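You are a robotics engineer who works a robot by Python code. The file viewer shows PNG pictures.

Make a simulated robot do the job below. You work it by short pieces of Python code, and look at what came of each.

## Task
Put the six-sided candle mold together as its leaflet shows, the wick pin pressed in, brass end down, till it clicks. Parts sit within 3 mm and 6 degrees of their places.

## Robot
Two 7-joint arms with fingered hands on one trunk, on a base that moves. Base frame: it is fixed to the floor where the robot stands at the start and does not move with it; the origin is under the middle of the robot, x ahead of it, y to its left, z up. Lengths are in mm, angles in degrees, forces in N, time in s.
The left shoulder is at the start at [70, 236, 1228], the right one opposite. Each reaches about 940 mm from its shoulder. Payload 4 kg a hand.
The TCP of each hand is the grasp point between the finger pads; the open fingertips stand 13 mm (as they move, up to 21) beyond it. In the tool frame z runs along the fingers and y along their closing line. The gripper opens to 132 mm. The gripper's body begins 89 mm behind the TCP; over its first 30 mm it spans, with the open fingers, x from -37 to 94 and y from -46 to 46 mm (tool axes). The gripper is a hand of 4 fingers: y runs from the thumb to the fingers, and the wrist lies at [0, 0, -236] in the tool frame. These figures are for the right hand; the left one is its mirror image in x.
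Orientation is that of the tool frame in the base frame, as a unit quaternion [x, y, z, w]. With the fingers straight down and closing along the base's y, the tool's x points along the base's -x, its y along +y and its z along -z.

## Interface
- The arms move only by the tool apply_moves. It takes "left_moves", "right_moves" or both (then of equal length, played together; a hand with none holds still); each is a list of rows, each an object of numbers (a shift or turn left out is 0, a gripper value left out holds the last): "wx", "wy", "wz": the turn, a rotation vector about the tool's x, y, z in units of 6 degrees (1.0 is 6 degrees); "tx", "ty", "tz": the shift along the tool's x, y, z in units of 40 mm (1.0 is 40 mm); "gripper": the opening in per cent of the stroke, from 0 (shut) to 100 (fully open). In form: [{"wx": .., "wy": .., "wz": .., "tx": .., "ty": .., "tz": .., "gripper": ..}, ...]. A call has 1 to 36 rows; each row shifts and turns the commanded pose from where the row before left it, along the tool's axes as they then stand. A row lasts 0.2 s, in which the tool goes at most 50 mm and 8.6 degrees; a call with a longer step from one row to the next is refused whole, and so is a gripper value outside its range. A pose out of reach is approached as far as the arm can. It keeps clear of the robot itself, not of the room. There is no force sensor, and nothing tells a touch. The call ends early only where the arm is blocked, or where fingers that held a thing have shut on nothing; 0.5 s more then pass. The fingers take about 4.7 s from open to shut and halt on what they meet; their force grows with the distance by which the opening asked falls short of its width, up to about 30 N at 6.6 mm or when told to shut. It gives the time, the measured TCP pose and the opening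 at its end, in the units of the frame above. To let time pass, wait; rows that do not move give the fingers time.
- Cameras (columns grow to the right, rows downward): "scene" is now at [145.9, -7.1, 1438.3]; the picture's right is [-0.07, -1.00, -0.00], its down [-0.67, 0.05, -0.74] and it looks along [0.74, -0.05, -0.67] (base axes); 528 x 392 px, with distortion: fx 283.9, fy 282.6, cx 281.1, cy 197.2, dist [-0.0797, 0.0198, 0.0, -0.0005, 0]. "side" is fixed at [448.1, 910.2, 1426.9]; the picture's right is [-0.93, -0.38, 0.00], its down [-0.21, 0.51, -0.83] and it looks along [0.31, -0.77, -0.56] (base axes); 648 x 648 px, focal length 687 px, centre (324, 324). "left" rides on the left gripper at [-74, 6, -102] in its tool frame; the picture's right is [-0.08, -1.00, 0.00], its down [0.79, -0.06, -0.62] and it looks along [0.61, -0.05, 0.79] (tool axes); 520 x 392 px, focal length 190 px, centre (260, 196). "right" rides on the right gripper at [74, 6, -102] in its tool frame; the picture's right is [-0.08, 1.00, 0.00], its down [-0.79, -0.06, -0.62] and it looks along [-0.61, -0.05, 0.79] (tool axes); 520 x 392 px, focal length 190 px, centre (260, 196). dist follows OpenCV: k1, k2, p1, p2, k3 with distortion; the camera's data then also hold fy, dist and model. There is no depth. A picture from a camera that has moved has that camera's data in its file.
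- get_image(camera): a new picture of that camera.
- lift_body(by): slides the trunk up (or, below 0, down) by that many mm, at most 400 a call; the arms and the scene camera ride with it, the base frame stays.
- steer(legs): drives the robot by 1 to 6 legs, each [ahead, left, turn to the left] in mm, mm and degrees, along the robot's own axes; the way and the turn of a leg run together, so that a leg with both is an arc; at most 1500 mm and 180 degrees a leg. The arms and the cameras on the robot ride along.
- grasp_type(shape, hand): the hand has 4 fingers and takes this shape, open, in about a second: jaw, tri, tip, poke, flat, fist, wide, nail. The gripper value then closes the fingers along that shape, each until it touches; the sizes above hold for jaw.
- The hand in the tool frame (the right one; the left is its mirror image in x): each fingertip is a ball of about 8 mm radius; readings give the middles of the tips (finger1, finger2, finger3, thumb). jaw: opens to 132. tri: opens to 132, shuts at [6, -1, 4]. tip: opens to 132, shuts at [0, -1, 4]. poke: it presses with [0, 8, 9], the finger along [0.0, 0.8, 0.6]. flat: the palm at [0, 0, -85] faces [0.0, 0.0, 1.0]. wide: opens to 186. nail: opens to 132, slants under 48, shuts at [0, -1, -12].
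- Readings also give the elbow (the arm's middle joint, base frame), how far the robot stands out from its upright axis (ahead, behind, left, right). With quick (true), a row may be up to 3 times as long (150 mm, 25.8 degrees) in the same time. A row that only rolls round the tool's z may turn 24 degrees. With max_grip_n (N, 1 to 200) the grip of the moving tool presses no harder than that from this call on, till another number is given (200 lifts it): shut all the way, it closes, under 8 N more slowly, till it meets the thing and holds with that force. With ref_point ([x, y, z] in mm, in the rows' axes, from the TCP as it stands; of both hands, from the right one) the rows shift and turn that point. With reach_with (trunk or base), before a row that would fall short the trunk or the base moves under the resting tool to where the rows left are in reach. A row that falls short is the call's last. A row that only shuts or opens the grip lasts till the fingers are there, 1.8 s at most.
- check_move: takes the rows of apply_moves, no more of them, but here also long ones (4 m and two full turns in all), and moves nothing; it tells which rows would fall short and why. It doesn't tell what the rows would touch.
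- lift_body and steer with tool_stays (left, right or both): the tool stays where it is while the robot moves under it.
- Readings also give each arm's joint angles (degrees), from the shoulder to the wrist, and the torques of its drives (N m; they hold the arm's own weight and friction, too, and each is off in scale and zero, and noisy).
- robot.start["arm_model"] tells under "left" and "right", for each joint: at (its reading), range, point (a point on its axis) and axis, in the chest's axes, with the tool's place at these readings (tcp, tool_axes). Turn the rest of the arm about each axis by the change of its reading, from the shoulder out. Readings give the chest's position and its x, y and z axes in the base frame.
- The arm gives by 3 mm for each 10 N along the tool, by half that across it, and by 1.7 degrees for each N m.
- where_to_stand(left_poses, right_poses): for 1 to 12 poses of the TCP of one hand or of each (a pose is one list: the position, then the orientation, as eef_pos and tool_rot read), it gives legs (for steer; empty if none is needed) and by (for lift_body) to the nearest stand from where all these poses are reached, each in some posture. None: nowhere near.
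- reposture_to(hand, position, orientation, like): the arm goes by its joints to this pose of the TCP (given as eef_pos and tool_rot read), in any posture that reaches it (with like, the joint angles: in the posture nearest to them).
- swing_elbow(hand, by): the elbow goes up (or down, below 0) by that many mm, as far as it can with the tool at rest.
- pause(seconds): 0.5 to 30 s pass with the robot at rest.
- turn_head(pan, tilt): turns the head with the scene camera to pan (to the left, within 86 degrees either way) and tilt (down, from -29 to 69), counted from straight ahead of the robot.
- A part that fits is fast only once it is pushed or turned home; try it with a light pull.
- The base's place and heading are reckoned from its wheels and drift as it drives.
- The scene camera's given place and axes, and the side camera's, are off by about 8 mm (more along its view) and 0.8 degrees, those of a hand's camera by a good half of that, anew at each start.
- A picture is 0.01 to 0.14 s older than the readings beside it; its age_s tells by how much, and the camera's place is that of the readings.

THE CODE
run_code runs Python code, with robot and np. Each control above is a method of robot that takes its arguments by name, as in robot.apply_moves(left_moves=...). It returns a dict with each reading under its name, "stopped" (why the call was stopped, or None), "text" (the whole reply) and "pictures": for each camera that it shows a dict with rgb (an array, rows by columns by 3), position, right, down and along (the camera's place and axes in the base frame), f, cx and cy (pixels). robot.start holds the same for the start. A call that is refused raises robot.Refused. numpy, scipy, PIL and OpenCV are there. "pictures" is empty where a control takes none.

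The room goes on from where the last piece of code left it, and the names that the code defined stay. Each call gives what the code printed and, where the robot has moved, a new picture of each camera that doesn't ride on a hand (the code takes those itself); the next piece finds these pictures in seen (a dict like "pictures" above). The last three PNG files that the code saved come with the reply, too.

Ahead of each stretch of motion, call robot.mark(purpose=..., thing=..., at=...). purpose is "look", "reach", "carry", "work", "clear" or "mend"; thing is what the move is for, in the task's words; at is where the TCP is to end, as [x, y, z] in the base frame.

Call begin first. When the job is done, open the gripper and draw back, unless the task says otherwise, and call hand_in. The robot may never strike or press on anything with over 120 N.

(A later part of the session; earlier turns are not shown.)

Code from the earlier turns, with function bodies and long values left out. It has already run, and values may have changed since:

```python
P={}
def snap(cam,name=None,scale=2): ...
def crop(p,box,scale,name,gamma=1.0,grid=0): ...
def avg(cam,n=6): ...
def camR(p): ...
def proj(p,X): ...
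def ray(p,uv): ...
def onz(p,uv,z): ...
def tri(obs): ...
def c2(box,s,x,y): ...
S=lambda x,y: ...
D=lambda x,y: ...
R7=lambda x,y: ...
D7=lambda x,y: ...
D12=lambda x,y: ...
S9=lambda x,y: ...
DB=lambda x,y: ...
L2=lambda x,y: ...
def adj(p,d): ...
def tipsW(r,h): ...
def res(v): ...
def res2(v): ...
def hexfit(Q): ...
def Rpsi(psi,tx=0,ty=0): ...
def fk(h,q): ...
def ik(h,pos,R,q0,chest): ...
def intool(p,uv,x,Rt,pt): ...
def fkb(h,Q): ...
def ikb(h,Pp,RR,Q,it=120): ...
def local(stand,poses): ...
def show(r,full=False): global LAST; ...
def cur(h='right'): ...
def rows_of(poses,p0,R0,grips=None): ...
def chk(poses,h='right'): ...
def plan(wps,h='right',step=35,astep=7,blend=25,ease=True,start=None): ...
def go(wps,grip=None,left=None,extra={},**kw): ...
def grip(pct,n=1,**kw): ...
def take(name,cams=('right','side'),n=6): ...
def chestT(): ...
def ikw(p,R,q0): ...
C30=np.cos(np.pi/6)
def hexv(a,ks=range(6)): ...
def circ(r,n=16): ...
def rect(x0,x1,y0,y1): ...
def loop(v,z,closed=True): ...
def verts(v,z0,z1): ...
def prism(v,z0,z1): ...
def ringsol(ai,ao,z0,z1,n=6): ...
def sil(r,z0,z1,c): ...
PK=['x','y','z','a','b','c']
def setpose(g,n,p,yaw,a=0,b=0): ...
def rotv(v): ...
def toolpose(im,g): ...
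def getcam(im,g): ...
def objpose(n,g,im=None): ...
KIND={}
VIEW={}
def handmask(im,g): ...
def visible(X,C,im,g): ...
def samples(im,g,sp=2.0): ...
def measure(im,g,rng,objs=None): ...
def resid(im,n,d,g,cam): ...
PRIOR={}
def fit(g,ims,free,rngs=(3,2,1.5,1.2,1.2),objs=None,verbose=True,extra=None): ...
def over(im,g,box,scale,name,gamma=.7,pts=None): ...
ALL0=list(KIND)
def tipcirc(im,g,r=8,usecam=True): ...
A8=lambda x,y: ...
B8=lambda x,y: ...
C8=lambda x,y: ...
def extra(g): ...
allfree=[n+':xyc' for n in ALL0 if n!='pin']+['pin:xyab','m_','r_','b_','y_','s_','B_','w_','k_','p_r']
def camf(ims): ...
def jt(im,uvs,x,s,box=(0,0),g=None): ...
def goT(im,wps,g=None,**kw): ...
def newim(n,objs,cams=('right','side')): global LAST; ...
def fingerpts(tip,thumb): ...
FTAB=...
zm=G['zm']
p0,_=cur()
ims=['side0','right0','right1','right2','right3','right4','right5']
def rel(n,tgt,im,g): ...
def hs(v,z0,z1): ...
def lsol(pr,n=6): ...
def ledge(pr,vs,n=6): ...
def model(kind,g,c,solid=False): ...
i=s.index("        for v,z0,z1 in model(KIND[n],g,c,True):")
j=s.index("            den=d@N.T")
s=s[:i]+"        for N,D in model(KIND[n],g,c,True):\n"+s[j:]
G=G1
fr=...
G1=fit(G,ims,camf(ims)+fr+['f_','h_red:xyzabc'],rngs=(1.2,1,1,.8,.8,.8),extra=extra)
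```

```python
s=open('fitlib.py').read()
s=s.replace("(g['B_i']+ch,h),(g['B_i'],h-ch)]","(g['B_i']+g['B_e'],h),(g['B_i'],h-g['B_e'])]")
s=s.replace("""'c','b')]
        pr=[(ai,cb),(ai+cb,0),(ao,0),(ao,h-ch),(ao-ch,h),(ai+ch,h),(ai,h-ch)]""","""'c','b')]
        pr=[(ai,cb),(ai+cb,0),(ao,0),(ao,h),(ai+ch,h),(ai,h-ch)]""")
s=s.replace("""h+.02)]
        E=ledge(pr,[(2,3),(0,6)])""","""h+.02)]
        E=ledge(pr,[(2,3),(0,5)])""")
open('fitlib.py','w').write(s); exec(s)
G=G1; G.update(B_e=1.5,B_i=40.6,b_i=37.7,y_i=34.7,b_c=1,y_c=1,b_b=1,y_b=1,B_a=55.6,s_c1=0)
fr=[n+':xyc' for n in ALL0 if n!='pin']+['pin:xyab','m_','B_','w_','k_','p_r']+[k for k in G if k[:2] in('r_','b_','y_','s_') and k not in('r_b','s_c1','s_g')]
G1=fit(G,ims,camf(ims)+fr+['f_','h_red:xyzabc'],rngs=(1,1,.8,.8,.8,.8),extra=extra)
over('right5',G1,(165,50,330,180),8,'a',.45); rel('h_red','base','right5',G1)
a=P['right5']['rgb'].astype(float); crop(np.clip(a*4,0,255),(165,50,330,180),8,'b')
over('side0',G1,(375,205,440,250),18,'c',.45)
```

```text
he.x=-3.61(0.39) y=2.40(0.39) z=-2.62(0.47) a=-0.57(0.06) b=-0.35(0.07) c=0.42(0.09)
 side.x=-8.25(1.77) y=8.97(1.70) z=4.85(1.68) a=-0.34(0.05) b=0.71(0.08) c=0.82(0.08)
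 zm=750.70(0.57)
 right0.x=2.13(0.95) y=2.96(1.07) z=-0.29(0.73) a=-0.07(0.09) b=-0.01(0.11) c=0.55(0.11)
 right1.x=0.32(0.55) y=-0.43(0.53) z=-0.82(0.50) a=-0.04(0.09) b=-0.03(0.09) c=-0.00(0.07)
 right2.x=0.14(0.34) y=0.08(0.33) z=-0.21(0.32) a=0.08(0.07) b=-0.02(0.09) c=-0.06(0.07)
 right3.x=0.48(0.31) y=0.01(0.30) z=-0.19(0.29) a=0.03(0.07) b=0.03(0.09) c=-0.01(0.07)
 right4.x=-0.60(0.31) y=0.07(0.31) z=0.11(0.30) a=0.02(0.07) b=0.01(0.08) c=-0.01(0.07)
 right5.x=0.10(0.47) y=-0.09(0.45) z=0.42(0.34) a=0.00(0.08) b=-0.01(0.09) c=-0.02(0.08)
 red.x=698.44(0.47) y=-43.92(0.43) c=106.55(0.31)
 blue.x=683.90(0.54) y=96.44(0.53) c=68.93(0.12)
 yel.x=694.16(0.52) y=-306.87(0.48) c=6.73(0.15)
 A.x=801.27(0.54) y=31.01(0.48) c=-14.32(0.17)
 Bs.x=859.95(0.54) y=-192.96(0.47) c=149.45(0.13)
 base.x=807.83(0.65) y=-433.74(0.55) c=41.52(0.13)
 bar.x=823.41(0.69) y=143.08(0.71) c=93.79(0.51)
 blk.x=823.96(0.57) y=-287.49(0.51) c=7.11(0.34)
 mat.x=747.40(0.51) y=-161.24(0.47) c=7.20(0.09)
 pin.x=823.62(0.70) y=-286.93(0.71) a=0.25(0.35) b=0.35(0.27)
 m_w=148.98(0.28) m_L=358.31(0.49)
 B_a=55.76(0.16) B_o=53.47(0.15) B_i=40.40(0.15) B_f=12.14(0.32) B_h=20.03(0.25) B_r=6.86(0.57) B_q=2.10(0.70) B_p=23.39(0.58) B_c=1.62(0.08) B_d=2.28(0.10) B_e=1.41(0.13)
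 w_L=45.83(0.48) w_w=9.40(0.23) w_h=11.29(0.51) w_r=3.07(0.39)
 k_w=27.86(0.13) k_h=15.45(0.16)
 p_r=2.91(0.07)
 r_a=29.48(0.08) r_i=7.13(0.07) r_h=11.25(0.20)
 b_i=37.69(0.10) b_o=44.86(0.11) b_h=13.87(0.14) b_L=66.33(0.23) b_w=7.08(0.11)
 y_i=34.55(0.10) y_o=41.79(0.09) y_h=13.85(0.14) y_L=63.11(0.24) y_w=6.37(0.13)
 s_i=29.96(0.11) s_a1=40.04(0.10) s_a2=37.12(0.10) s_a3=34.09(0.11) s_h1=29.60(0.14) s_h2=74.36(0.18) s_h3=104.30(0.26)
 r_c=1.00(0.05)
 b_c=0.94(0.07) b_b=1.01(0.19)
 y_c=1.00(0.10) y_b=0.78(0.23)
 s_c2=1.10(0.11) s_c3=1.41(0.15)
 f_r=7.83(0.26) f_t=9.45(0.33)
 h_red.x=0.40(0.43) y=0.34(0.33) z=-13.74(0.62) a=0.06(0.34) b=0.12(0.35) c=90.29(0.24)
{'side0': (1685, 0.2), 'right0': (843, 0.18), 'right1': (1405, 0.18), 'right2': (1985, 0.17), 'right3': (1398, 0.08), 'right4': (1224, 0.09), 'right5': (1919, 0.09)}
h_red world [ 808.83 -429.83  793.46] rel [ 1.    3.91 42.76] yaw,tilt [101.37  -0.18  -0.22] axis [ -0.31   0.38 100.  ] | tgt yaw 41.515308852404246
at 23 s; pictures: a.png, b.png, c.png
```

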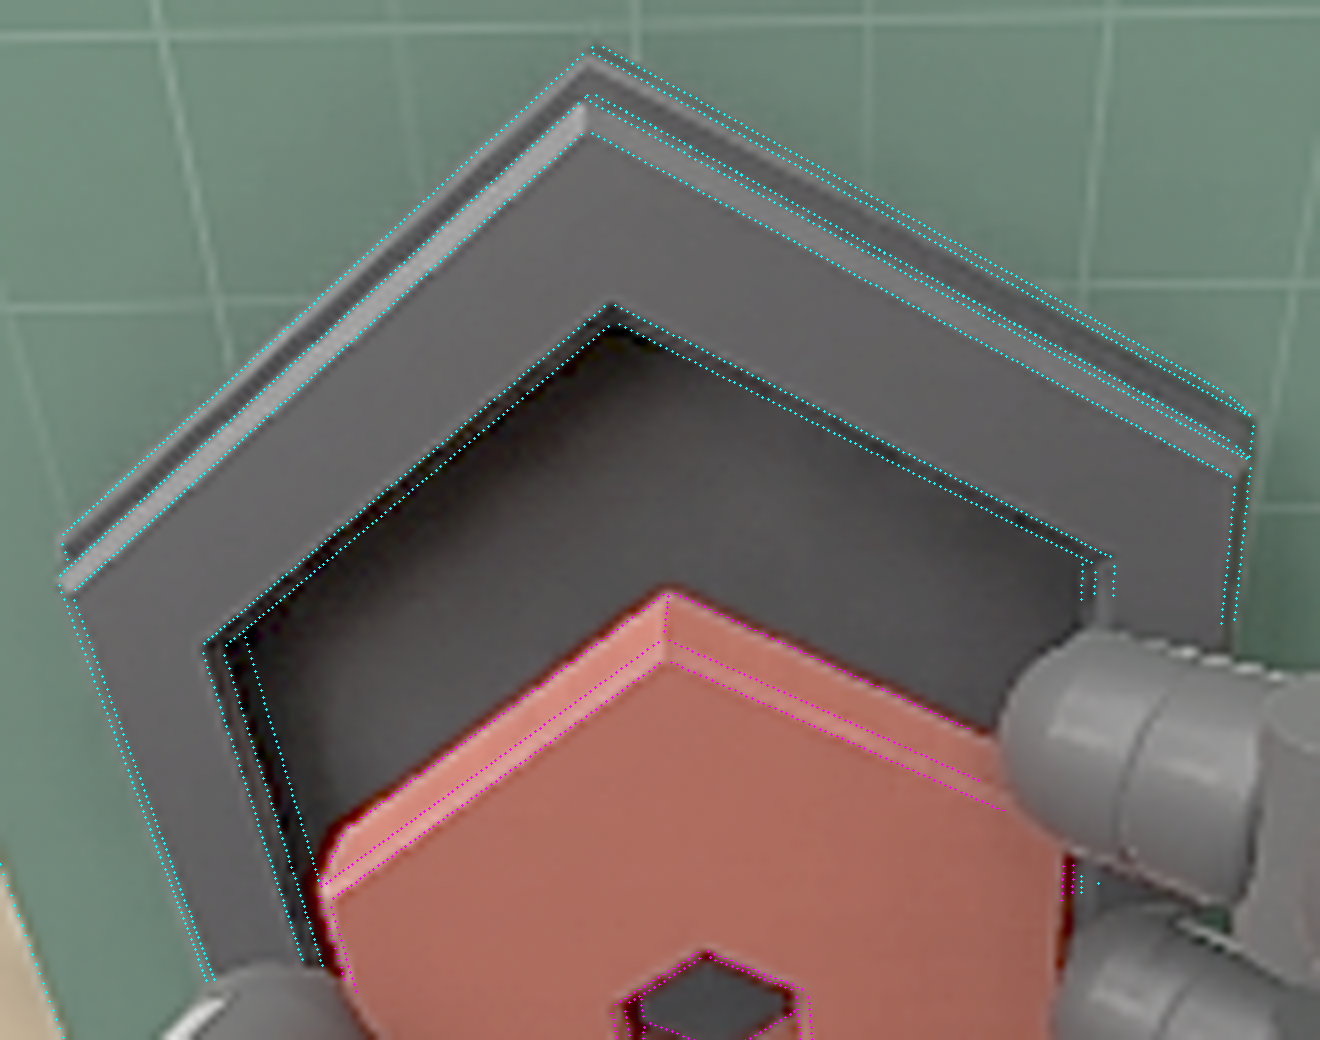

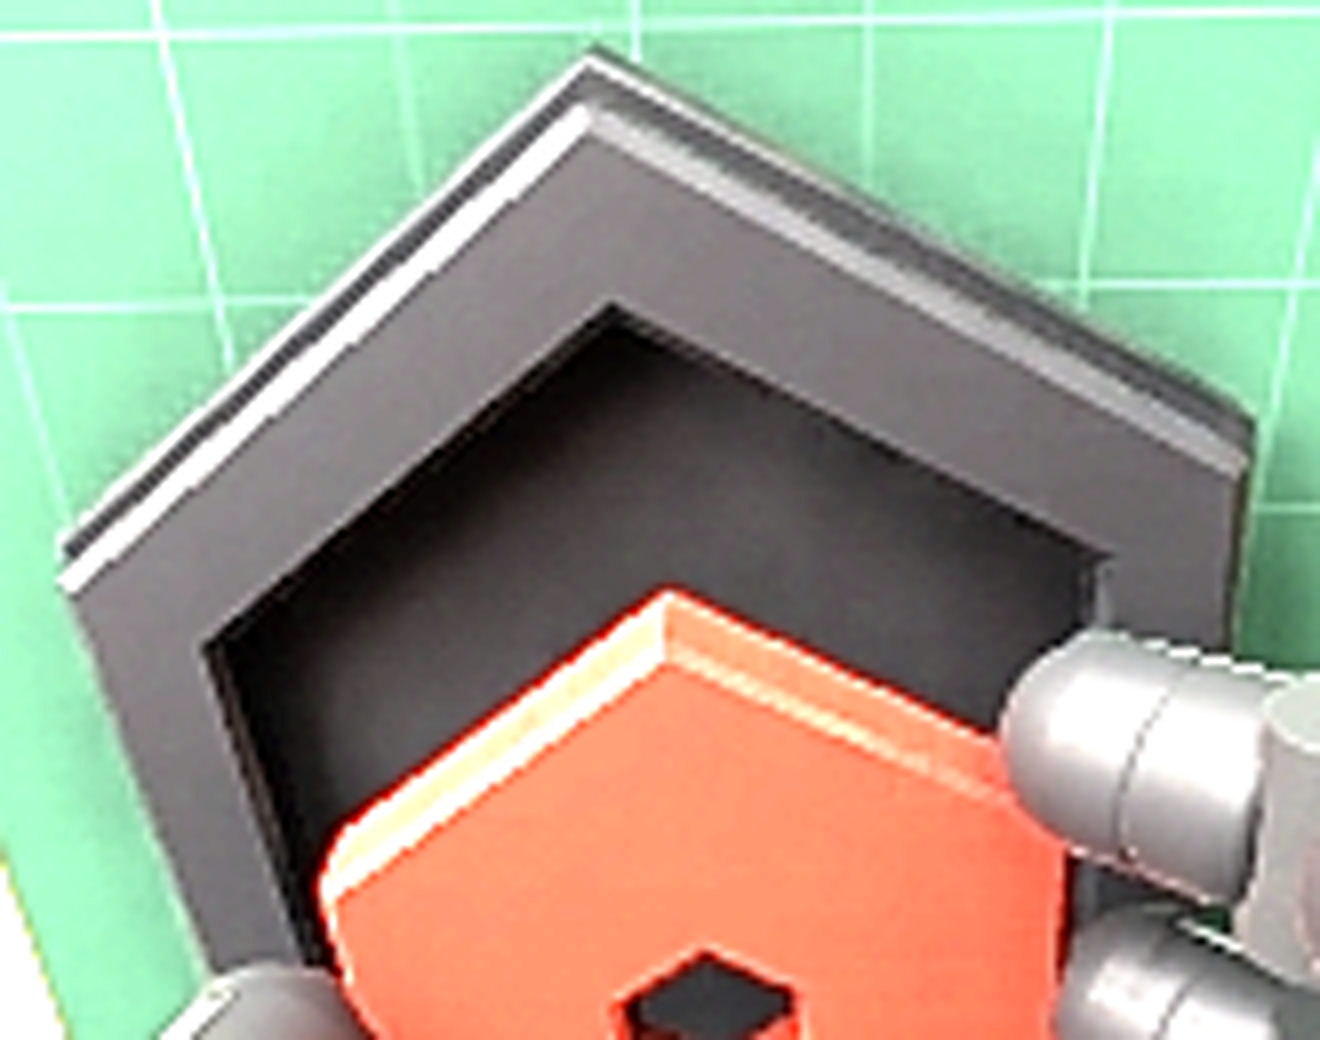

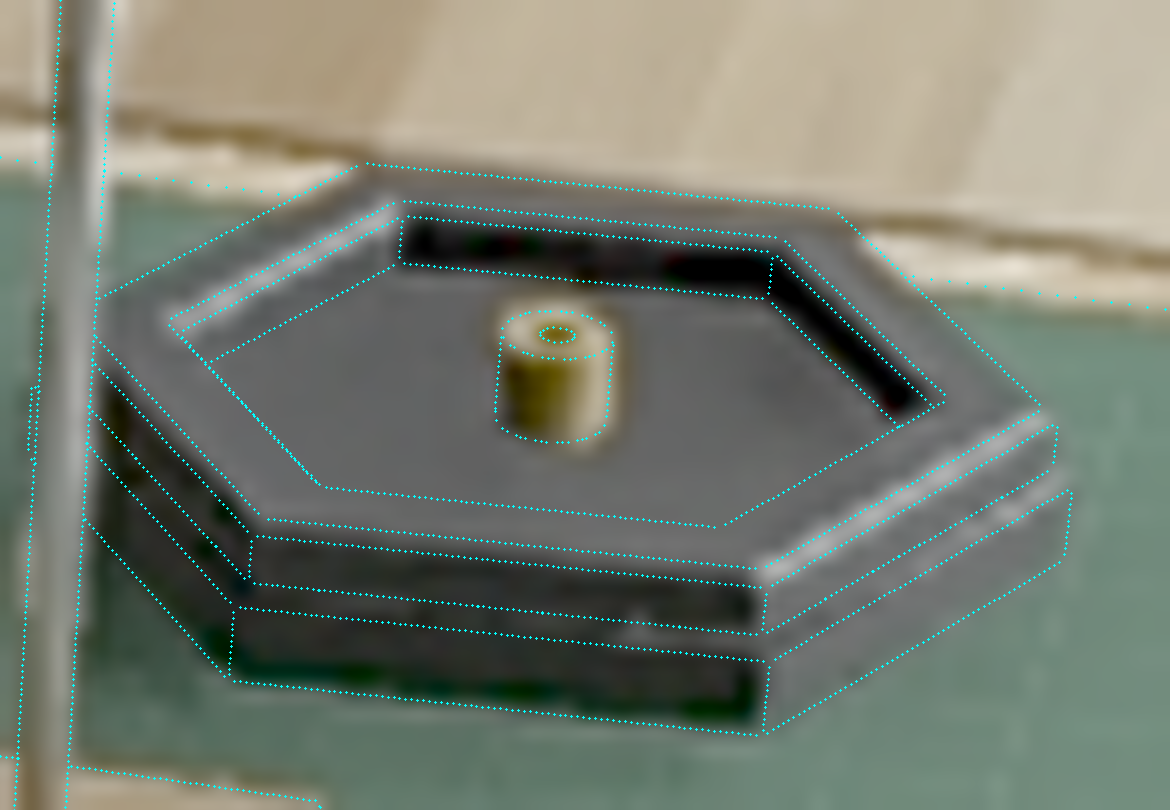

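```python
G=G1
def tool_for(n,im,g,p_des,R_des):
    t,Rt=toolpose(im,g); p,R=objpose(n,g,im); dR=R_des*R.inv(); return np.array(p_des)+dR.apply(t-p),dR*Rt
def bp(z,dx=0,dy=0): return np.array([G['base.x']+dx,G['base.y']+dy,G['zm']+z])
def bR(k): return rotv([0,0,G['base.c']+60*k])
r=goT('right5',[tool_for('h_red','right5',G,bp(26.5),bR(1))],step=8)
newim('6',VIEW['right5'])
G=fit(G,['right6'],['right6:xyzabc','h_red:xyc'],rngs=(2,1.5,1,.8,.8)); rel('h_red','base','right6',G)
over('right6',G,(160,45,340,225),7,'a',.45)
```

```text
stopped: None t 23.7
 pos [808.2, -437.7, 790.1] psi,ry,rx [11.14 -0.21  0.25] gap 52.2 
 q [63.1, 89.4, -132.1, 65.4, -22.2, 22.6, 20.7] tq [2.86, 7.89, 2.92, -2.82, 0.0, 0.03, -0.05] 
 tips [[22.9, 30.9, 5.4], [-0.2, 34.7, 4.7], [-23.1, 30.6, 4.3], [-0.2, -37.0, 3.1]] chest [190.0, 29.6, 1357.3]
6 cam-derived tool [ 808.4  -437.22  789.94] [11.15 -0.21  0.25] gap 52.2 [[22.9, 30.9, 5.4], [-0.2, 34.7, 4.7], [-23.1, 30.6, 4.3], [-0.2, -37.0, 3.1]]

 right6.x=-0.63(0.04) y=1.96(0.05) z=0.33(0.08) a=-0.01(0.04) b=-0.07(0.04) c=0.01(0.02)
 h_red.x=0.41(0.06) y=0.32(0.08) c=90.34(0.30)
{'right6': (2056, 0.17)}
h_red world [ 808.18 -434.81  776.53] rel [ 0.35 -1.07 25.84] yaw,tilt [101.5   -0.14   0.28] axis [ -0.25  -0.49 100.  ] | tgt yaw 41.515308852404246
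at 24 s; pictures: scene, side, a.png
```

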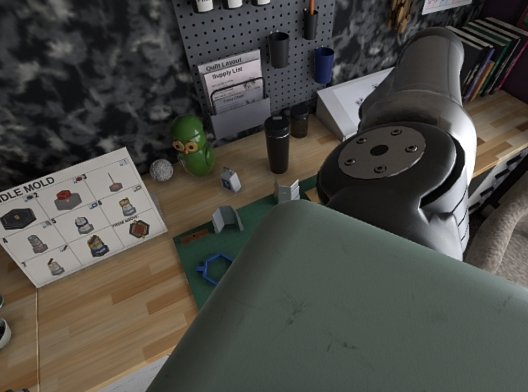

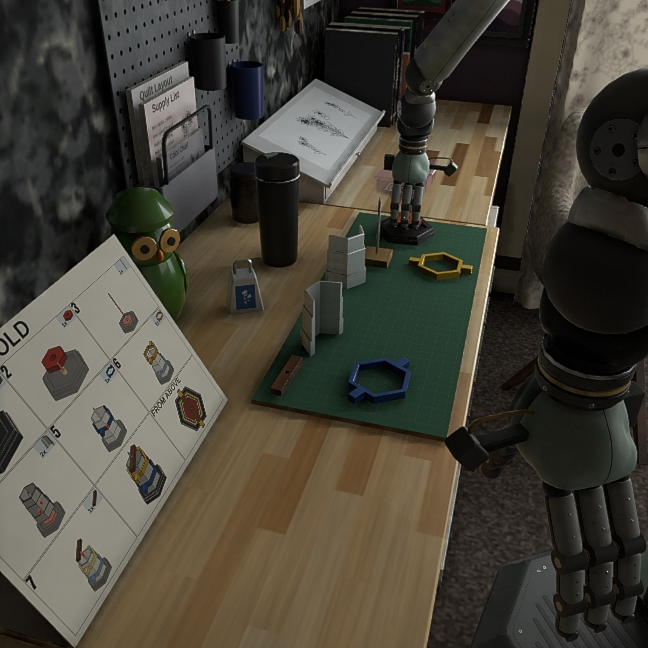

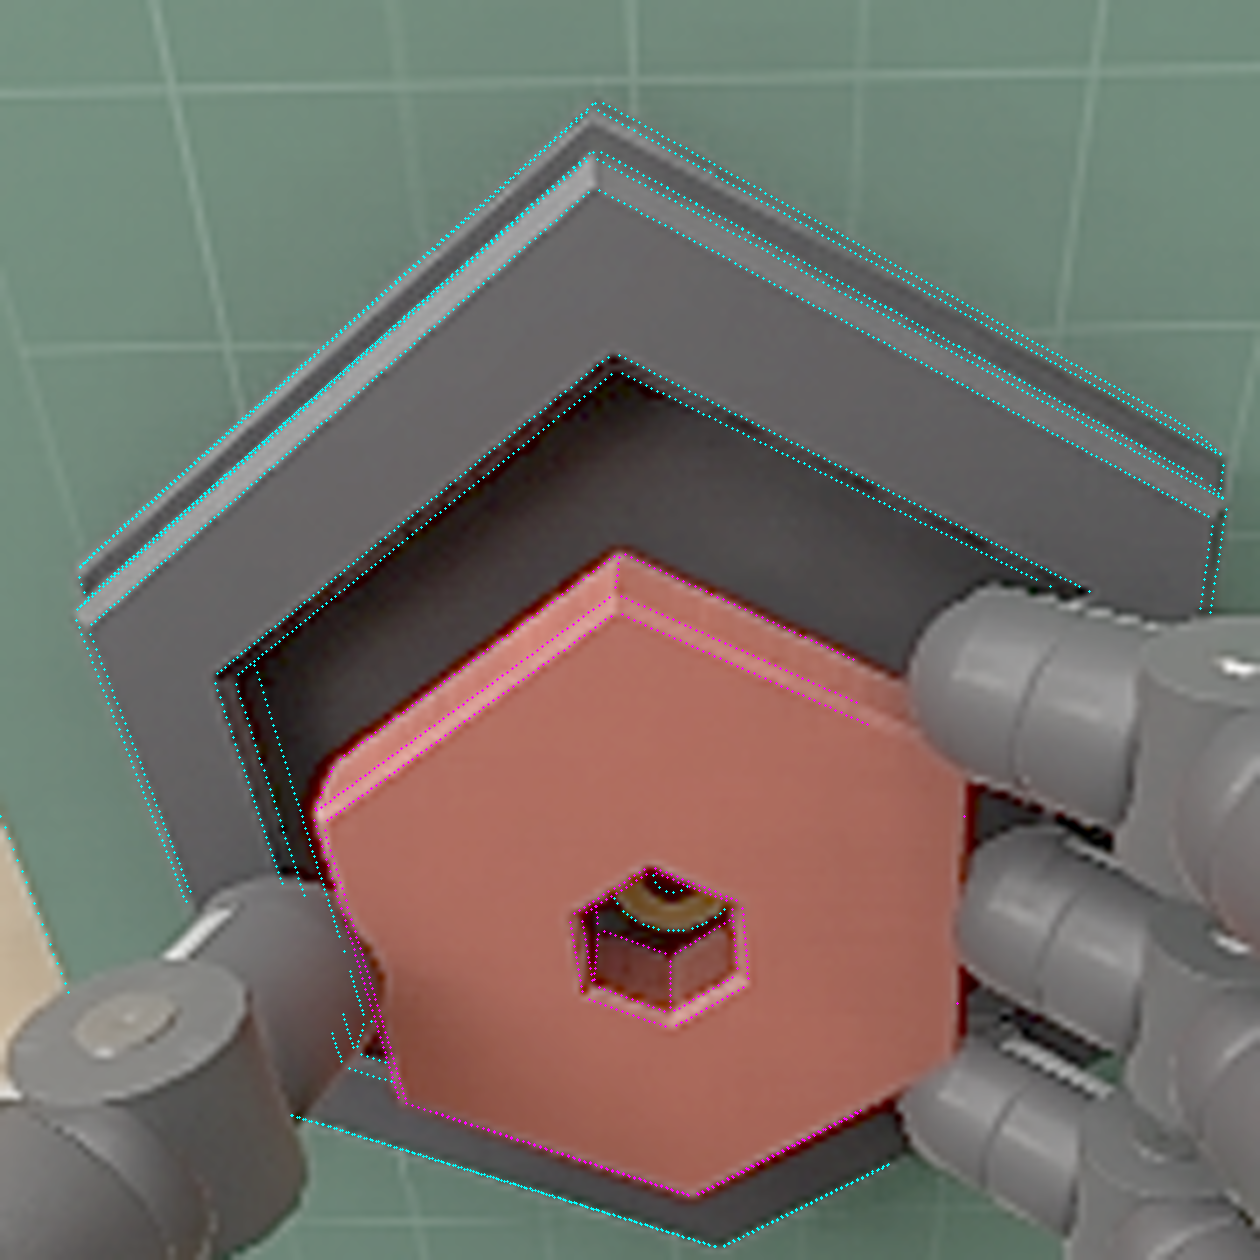

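```python
def steps(im,poses,g=None,grips=None,**kw):
    """one row per pose, poses in the calibrated frame"""
    t,R=toolpose(im,g or G); r=robot.apply_moves(right_moves=rows_of(poses,t,R,grips),**kw); show(r); return r
Rn=objpose('h_red',G,'right6')[1]
r=steps('right6',[tool_for('h_red','right6',G,bp(z),Rn) for z in (25.3,24.3,22.5,20.3,18.4)])
newim('7',VIEW['right5'])
G=fit(G,['right7'],['right7:xyzabc'],rngs=(3,2,1.5,1),objs=['mat','yel','blk','base'],verbose=False)
G1=fit(G,['right7'],['right7:xyzabc','h_red:xyzabc','base:xyc'],rngs=(1.5,1,.8,.8)); rel('h_red','base','right7',G1)
over('right7',G1,(160,45,340,225),7,'a',.45)
```

```text
stopped: None t 25.2
 pos [808.4, -434.4, 783.2] psi,ry,rx [11.14 -0.21  0.25] gap 52.2 
 q [61.8, 88.2, -132.8, 64.7, -20.2, 22.9, 22.3] tq [2.81, 7.89, 2.71, -3.15, 0.06, 0.22, -0.08] 
 tips [[22.9, 30.9, 5.4], [-0.2, 34.7, 4.7], [-23.1, 30.6, 4.3], [-0.2, -37.0, 3.1]] chest [190.0, 29.6, 1357.3]
7 cam-derived tool [ 808.57 -434.82  783.51] [11.12 -0.23  0.24] gap 52.2 [[22.9, 30.9, 5.4], [-0.2, 34.7, 4.7], [-23.1, 30.6, 4.3], [-0.2, -37.0, 3.1]]

 right7.x=-0.62(0.12) y=0.81(0.10) z=0.45(0.08) a=-0.04(0.04) b=-0.04(0.04) c=0.04(0.04)
 h_red.x=0.36(0.24) y=0.31(0.12) z=-13.62(0.36) a=-0.07(0.47) b=0.09(0.42) c=90.27(0.30)
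 base.x=807.93(0.12) y=-433.62(0.10) c=41.53(0.09)
{'right7': (2056, 0.17)}
h_red world [ 808.31 -433.58  770.34] rel [ 0.38  0.04 19.65] yaw,tilt [101.43  -0.2    0.11] axis [ -0.36  -0.19 100.  ] | tgt yaw 41.53321327488133
at 25 s; pictures: scene, side, a.png
```

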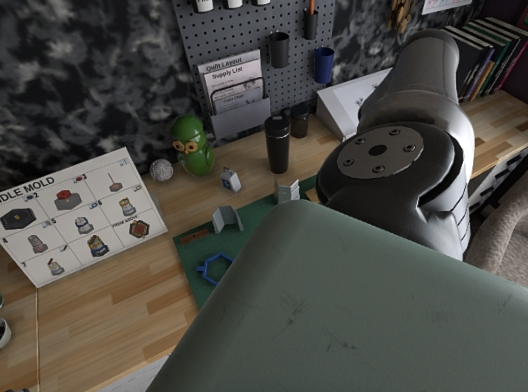

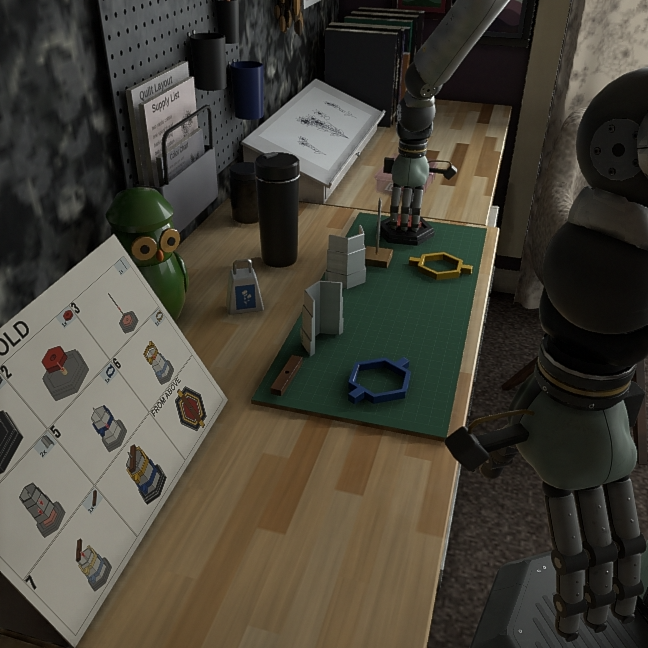

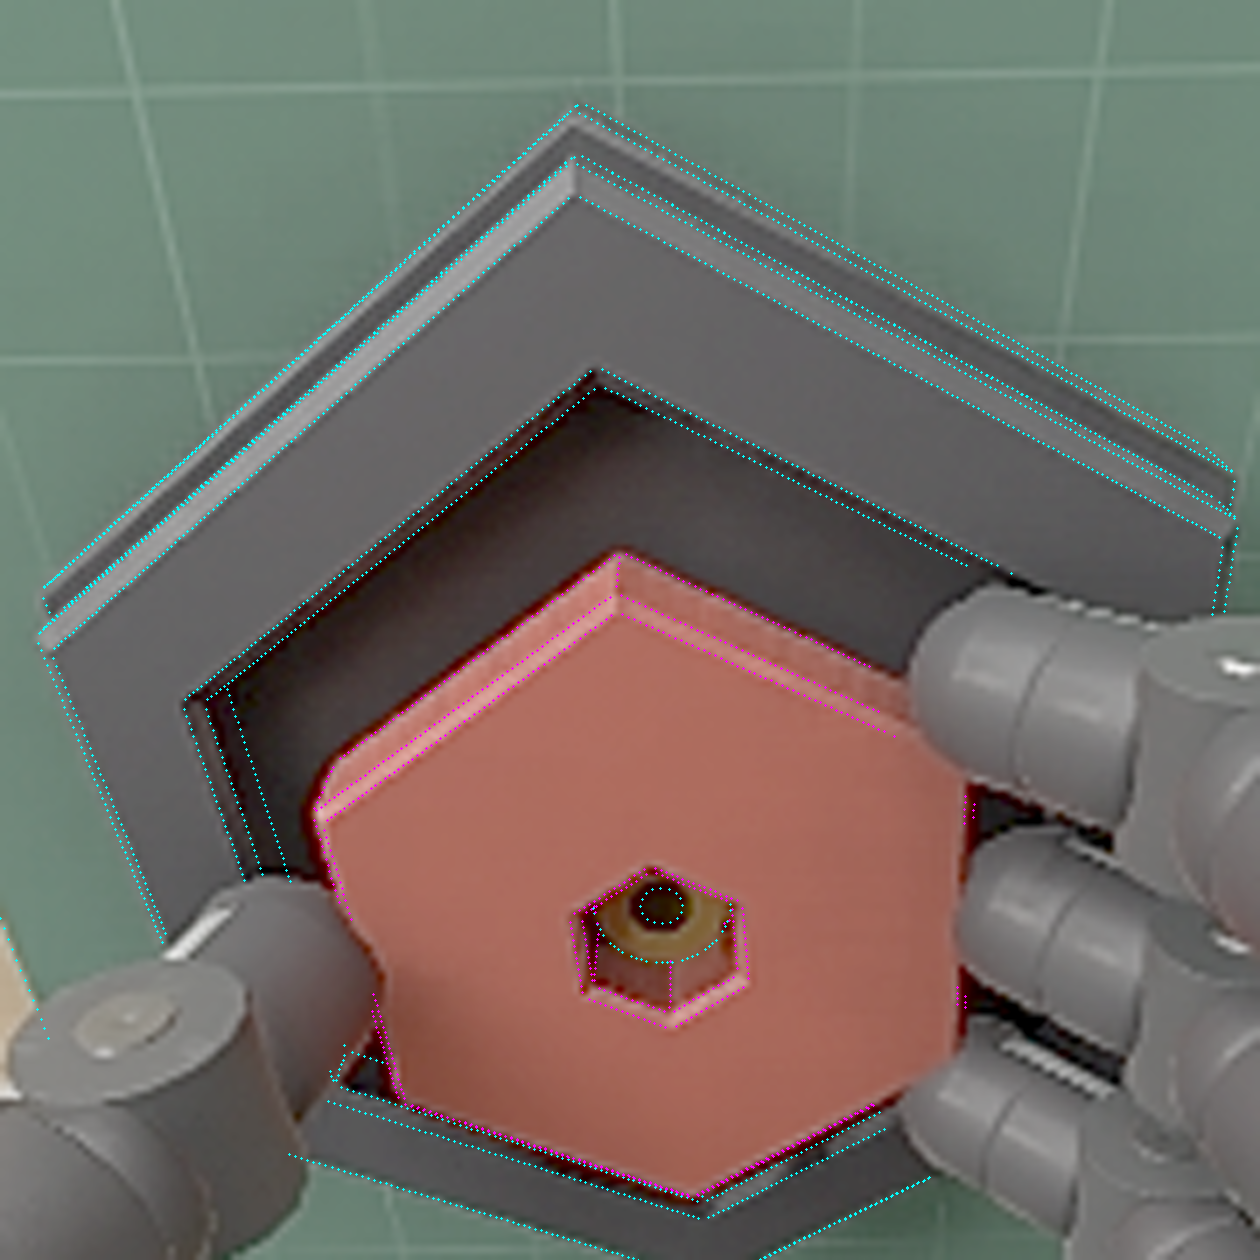

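```python
r=robot.apply_moves(right_moves=[dict(tz=1.2/40,tx=0.3/40)])
robot.mark(purpose='clear',thing='red floor plate',at=[808,-434,782])
r=grip(50,2)
KIND['red2']='red'; setpose(G,'red2',(G['base.x'],G['base.y'],G['B_f']),G['base.c']+60)
ALL1=[n for n in ALL0 if n!='red']+['red2']; G['B_q']=3
newim('8',ALL1)
G=fit(G,['right8'],['right8:xyzabc'],rngs=(3,2,1.5,1),objs=['mat','yel','blk','base'],verbose=False)
G1=fit(G,['right8'],['right8:xyzabc','red2:xyzabc','base:xyc','B_q','B_r','B_p'],rngs=(2,1.5,1,.8,.8)); rel('red2','base','right8',G1)
over('right8',G1,(160,45,340,225),7,'a',.45)
```

```text
stopped: None t 27.6
 pos [808.7, -435.7, 782.7] psi,ry,rx [11.14 -0.19  0.36] gap 68.8 
 q [61.4, 87.9, -132.9, 64.3, -19.6, 23.4, 22.7] tq [2.94, 7.75, 2.36, -2.76, -0.05, 0.12, -0.17] 
 tips [[22.7, 46.2, 4.9], [-0.8, 41.0, 4.6], [-23.2, 42.9, 4.9], [-0.6, -43.0, 2.5]] chest [189.5, 30.0, 1357.3]
8 cam-derived tool [ 808.89 -435.55  782.79] [11.14 -0.17  0.42] gap 68.8 [[22.7, 46.2, 4.9], [-0.8, 41.0, 4.6], [-23.2, 42.9, 4.9], [-0.6, -43.0, 2.5]]

 right8.x=-0.83(0.11) y=1.46(0.09) z=0.70(0.07) a=-0.04(0.04) b=-0.06(0.04) c=0.02(0.04)
 red2.x=807.68(0.23) y=-432.13(0.13) z=12.27(0.31) a=-0.26(0.43) b=0.16(0.39) c=102.46(0.30)
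 base.x=807.14(0.11) y=-432.78(0.10) c=41.53(0.09)
 B_q=3.05(0.20) B_r=6.52(0.19) B_p=23.54(0.36)
{'right8': (2191, 0.17)}
red2 world [ 807.68 -432.13  762.97] rel [ 0.55  0.65 12.27] yaw,tilt [102.46   0.16  -0.26] axis [  0.28   0.45 100.  ] | tgt yaw 41.53169619345812
at 28 s; pictures: scene, side, a.png
```

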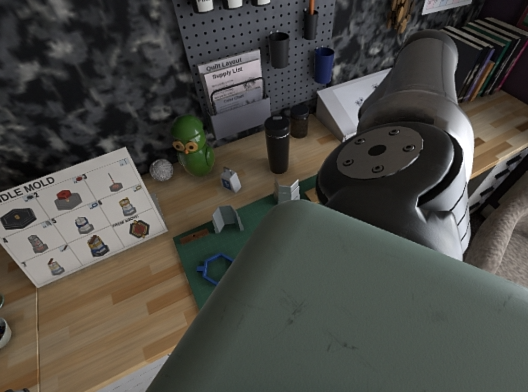

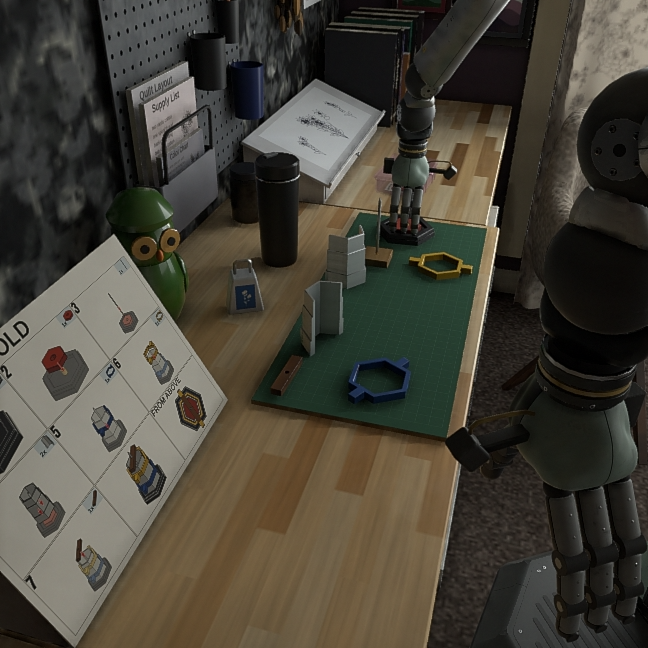

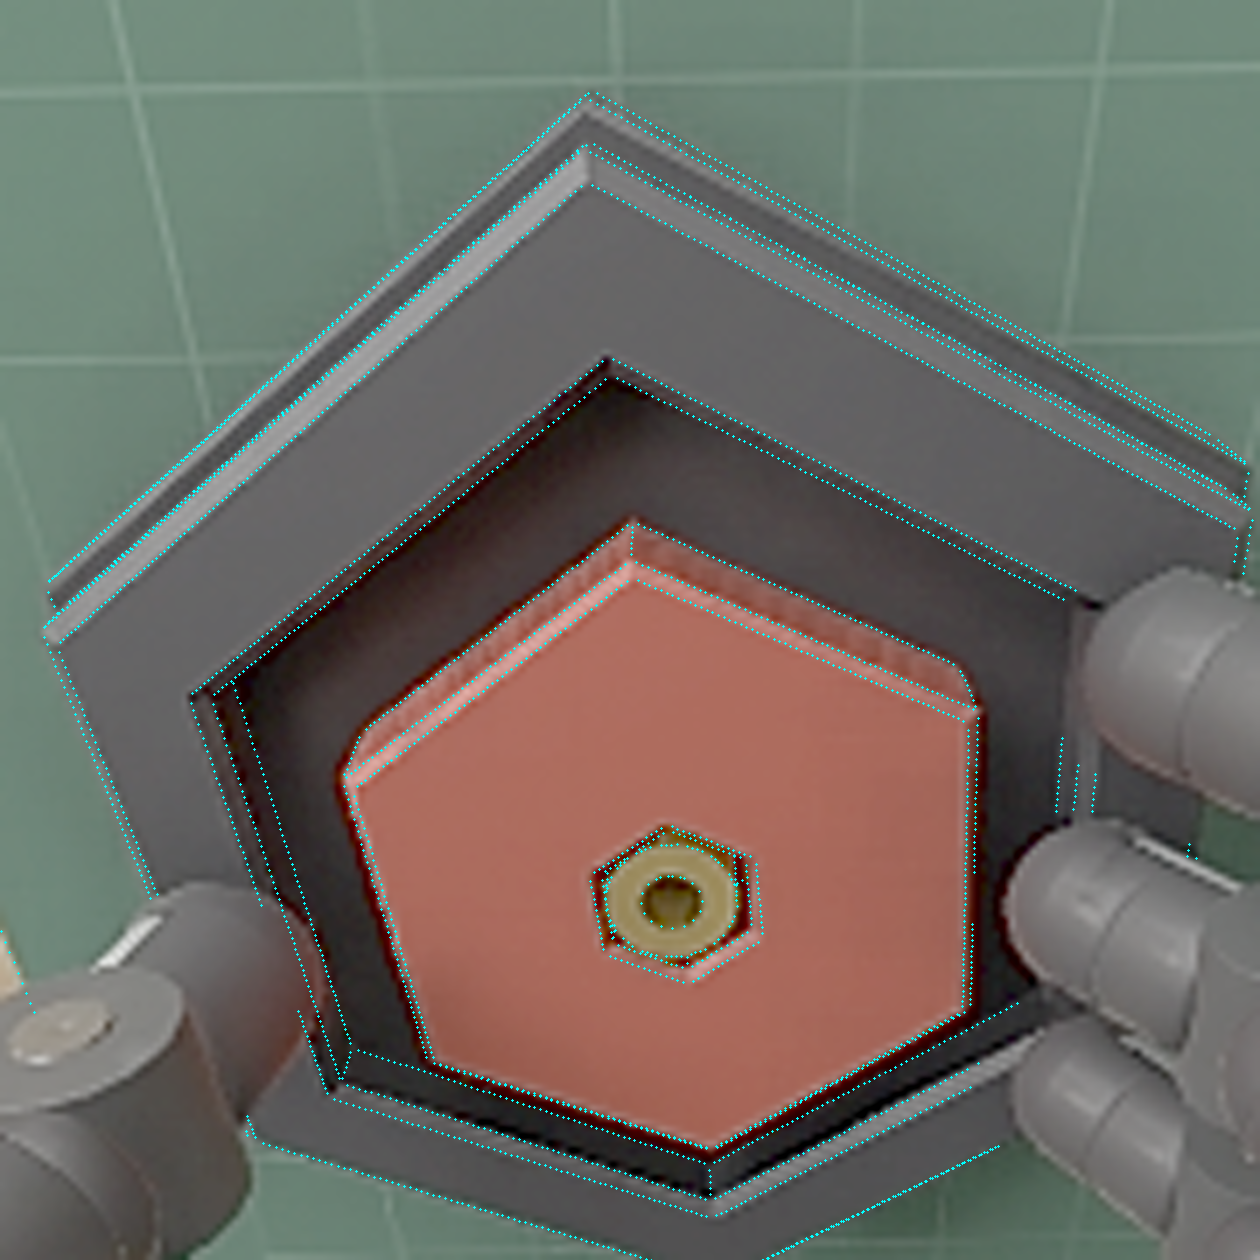

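```python
G=G1; zm=G['zm']
pinp=np.array([G['pin.x'],G['pin.y']]); u=np.array([1,1])/2**.5
robot.mark(purpose='reach',thing='wick pin',at=[float(pinp[0]),float(pinp[1]),zm+95])
r=goT('right8',[((807.5,-434,zm+52),12),((798,-420,zm+85),28)],step=22)
r=robot.grasp_type(shape='tip',hand='right'); show(r)
r=go([((*(pinp-75*u),zm+95),45),((*(pinp-22*u),zm+95),45)],grip=17,step=9,astep=3)
newim('9',ALL1)
G=fit(G,['right9'],['right9:xyzabc'],rngs=(4,3,2,1.5,1),objs=['mat','yel','blk','Bs','A'])
over('right9',G,(0,0,520,392),2.8,'a',.6,tipcirc('right9',G))
```

```text
stopped: stopped in row 2 (right hand): the held thing left the tool; the commanded pose is now the measured one t 28.5
 pos [807.2, -433.7, 800.7] psi,ry,rx [13.67 -0.09  0.24] gap 63.9 
 q [64.7, 91.6, -129.8, 67.5, -26.6, 21.1, 15.5] tq [2.34, 7.13, 3.65, -2.3, -0.13, 0.15, -0.08] 
 tips [[22.3, 40.1, 5.1], [-0.3, 39.5, 5.2], [-23.4, 40.1, 4.1], [0.1, -40.9, 3.8]] chest [187.7, 29.5, 1357.9]
stopped: None t 29.4
 pos [807.5, -433.7, 800.2] psi,ry,rx [13.55  0.01  0.11] gap 131.8 
 q [64.7, 91.6, -129.8, 67.4, -26.7, 21.2, 15.5] tq [2.71, 7.3, 3.59, -2.73, 0.01, 0.15, -0.07] 
 tips [[23.3, 99.3, -10.1], [0.7, 73.2, 6.4], [-23.1, 99.5, -10.8], [-0.9, -73.2, 4.3]] chest [190.7, 28.9, 1357.6]
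stopped: None t 33.7
 pos [806.0, -302.8, 844.0] psi,ry,rx [45.18  0.11 -0.04] gap 21.9 
 q [66.1, 96.3, -109.7, 89.3, -46.5, 3.0, -11.0] tq [4.61, 6.64, 5.85, -0.9, -0.1, 0.04, -0.1] 
 tips [[22.8, 102.5, -10.8], [0.7, 18.6, 4.7], [-23.0, 104.0, -13.1], [-0.4, -20.6, 3.7]] chest [190.7, 29.3, 1357.6]
9 cam-derived tool [ 806.   -302.37  844.27] [45.15  0.11 -0.04] gap 21.9 [[22.8, 102.5, -10.8], [0.7, 18.6, 4.7], [-23.0, 104.0, -13.1], [-0.4, -20.6, 3.7]]

 right9.x=-0.15(0.13) y=1.15(0.11) z=0.58(0.13) a=0.12(0.06) b=0.02(0.07) c=-0.09(0.05)
{'right9': (782, 0.12)}
at 34 s; pictures: scene, side, a.png
```

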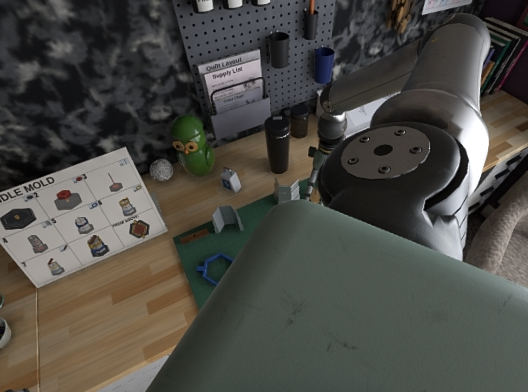

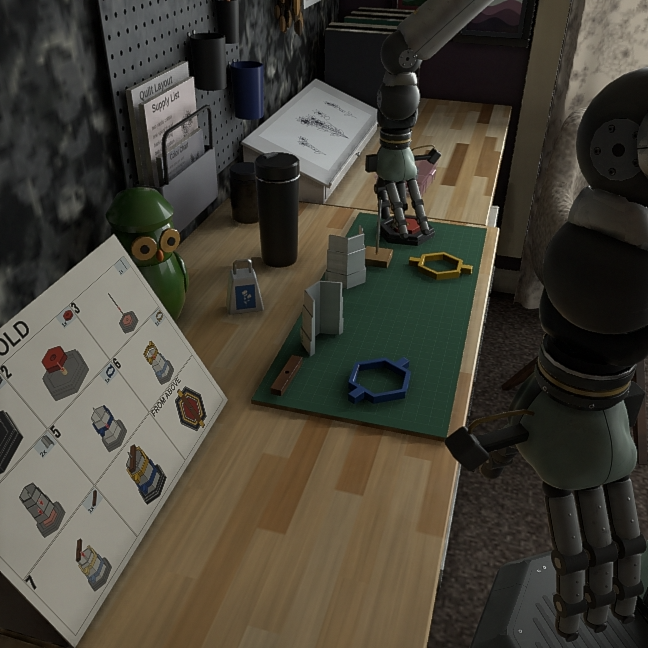

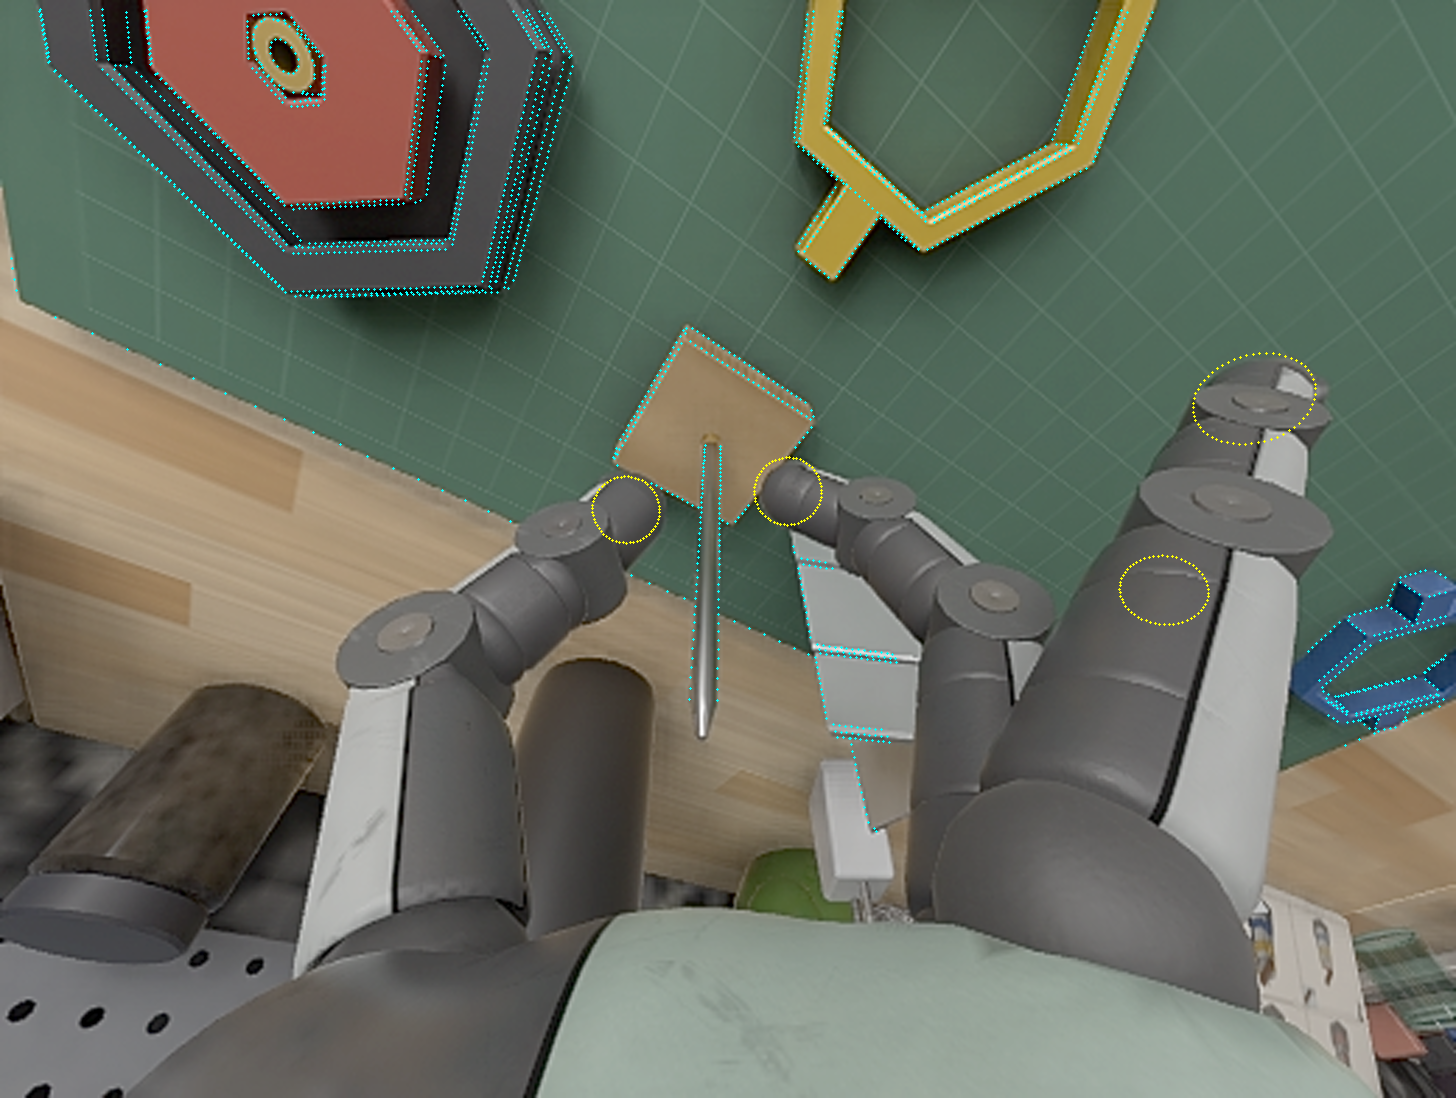

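```python
KIND['base0']='base'; setpose(G,'base0',(807.83,-433.74,0),41.52)
for im in ['side0','right0','right1','right2','right3','right4','right5','right6','right7']: VIEW[im]=[('base0' if n=='base' else n) for n in VIEW[im]]
KIND['base8']='base';KIND['red8']='red'
for k in PK: G['base8.'+k]=G['base.'+k]; G['red8.'+k]=G['red2.'+k]
VIEW['right8']=[{'base':'base8','red2':'red8'}.get(n,n) for n in ALL1]
ims=['side0']+['right%d'%i for i in range(10)]
for im in ims[3:]:
    for k in PK: PRIOR[im+'.'+k]=(0,.7 if k in 'xyz' else .1)
# nominal x of the fingertips is exact; the readings are noisy
for im in ['right1','right2','side1']:
    ft=np.array(P[im]['rd']['right_fingertips']); ft[:,0]=[23,0,-23,0]; ft[:3,2]=4.7; P[im]['rd']['right_fingertips']=ft.tolist()
for k in ['a','b']: G['red2.'+k]=G['red8.'+k]=0
G1=fit(G,ims,camf(ims)+fr+['f_','h_red:xyzabc','base0:xyc','base8:xyc','red8:xyzc','red2:xyzc'],rngs=(1.2,1,.8,.8),extra=extra)
print(jt('right9',[(875,496),(994,596)],9,2.8,g=G1),jt('right9',[(563,524),(407,634)],10.5,2.8,g=G1),jt('right9',[(1260,401),(1232,503)],32,2.8,g=G1))
over('right9',G1,(190,110,330,280),7,'a',.6,tipcirc('right9',G1)); over('side9',G1,(350,160,450,275),10,'b',.6,tipcirc('side9',G1))
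over('right9',G1,(0,0,220,120),6,'c',.6)
```

```text
he.x=-3.22(0.36) y=2.15(0.35) z=-2.54(0.46) a=-0.56(0.04) b=-0.40(0.05) c=0.41(0.07)
 side.x=-9.31(1.71) y=10.26(1.64) z=4.96(1.61) a=-0.36(0.05) b=0.71(0.08) c=0.85(0.07)
 zm=750.12(0.54)
 right0.x=1.78(0.90) y=1.87(1.01) z=-0.17(0.71) a=-0.05(0.09) b=-0.01(0.11) c=0.58(0.09)
 right1.x=0.20(0.57) y=-0.35(0.55) z=-0.57(0.47) a=-0.06(0.08) b=0.00(0.08) c=0.04(0.05)
 right2.x=0.13(0.37) y=-0.01(0.36) z=-0.21(0.30) a=0.04(0.05) b=0.01(0.07) c=-0.03(0.04)
 right3.x=0.49(0.36) y=-0.11(0.35) z=-0.53(0.28) a=0.02(0.05) b=0.03(0.07) c=0.02(0.05)
 right4.x=-0.58(0.36) y=-0.01(0.35) z=-0.30(0.28) a=0.02(0.05) b=0.02(0.07) c=0.00(0.05)
 right5.x=0.56(0.32) y=-1.13(0.31) z=0.24(0.27) a=-0.01(0.05) b=-0.02(0.06) c=-0.01(0.04)
 right6.x=-0.12(0.33) y=0.92(0.32) z=0.05(0.27) a=-0.02(0.05) b=-0.03(0.05) c=0.01(0.04)
 right7.x=-0.22(0.33) y=-0.34(0.32) z=0.17(0.27) a=-0.03(0.05) b=-0.01(0.05) c=0.01(0.04)
 right8.x=-0.37(0.34) y=0.33(0.32) z=0.42(0.27) a=-0.03(0.05) b=-0.01(0.05) c=0.02(0.05)
 right9.x=0.03(0.31) y=0.43(0.32) z=0.49(0.26) a=0.07(0.05) b=0.01(0.07) c=-0.06(0.05)
 red.x=698.36(0.47) y=-44.35(0.45) c=106.58(0.31)
 blue.x=683.72(0.56) y=96.20(0.56) c=68.94(0.11)
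 yel.x=694.25(0.43) y=-308.06(0.40) c=6.67(0.10)
 A.x=801.32(0.54) y=30.77(0.50) c=-14.30(0.16)
 Bs.x=860.38(0.46) y=-193.64(0.42) c=149.55(0.10)
 base.x=807.44(0.52) y=-434.32(0.45) c=41.58(0.14)
 bar.x=823.44(0.69) y=142.99(0.72) c=93.81(0.51)
 blk.x=824.33(0.46) y=-288.56(0.41) c=7.00(0.22)
 mat.x=747.53(0.46) y=-162.07(0.43) c=7.25(0.08)
 pin.x=824.42(0.50) y=-288.40(0.49) a=-0.07(0.20) b=0.11(0.16)
 m_w=149.21(0.25) m_L=359.09(0.42)
 B_a=55.74(0.11) B_o=53.50(0.11) B_i=40.43(0.08) B_f=12.17(0.23) B_h=20.21(0.18) B_r=6.57(0.09) B_q=3.04(0.10) B_p=23.75(0.24) B_c=1.60(0.04) B_d=1.39(0.17) B_e=1.43(0.04)
 w_L=45.95(0.49) w_w=9.41(0.23) w_h=11.28(0.50) w_r=3.10(0.39)
 k_w=27.97(0.09) k_h=15.40(0.12)
 p_r=2.99(0.04)
 r_a=29.53(0.07) r_i=7.13(0.05) r_h=11.23(0.14)
 b_i=37.75(0.09) b_o=44.95(0.10) b_h=13.85(0.13) b_L=66.45(0.21) b_w=7.08(0.11)
 y_i=34.64(0.07) y_o=41.85(0.07) y_h=13.86(0.07) y_L=63.29(0.13) y_w=6.30(0.05)
 s_i=30.03(0.10) s_a1=40.06(0.09) s_a2=37.20(0.09) s_a3=34.15(0.10) s_h1=29.55(0.10) s_h2=74.48(0.16) s_h3=104.46(0.20)
 r_c=1.01(0.03)
 b_c=0.95(0.07) b_b=0.97(0.18)
 y_c=0.99(0.05) y_b=0.77(0.18)
 s_c2=1.10(0.10) s_c3=1.40(0.14)
 f_r=7.89(0.26) f_t=9.22(0.32)
 h_red.x=0.17(0.40) y=0.06(0.32) z=-13.81(0.56) a=-0.04(0.23) b=0.10(0.23) c=90.30(0.17)
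 base0.x=808.12(0.51) y=-435.10(0.43) c=41.50(0.09)
 base8.x=807.38(0.52) y=-434.23(0.44) c=41.50(0.11)
 red8.x=808.10(0.54) y=-433.50(0.44) z=12.23(0.37) c=102.49(0.29)
 red2.x=808.04(0.54) y=-433.92(0.50) z=12.10(0.56) c=102.34(0.30)
{'side0': (1683, 0.2), 'right0': (843, 0.18), 'right1': (1405, 0.18), 'right2': (1994, 0.18), 'right3': (1403, 0.09), 'right4': (1226, 0.08), 'right5': (1832, 0.08), 'right6': (1963, 0.08), 'right7': (1963, 0.16), 'right8': (2090, 0.09), 'right9': (2315, 0.17)}
[[  9.    34.68 -12.05]
 [  9.    46.42 -42.72]] [[ 10.5  -28.87 -15.86]
 [ 10.5  -48.01 -43.94]] [[ 32.    85.57 -28.79]
 [ 32.    63.91 -53.13]]
at 34 s; pictures: a.png, b.png, c.png
```

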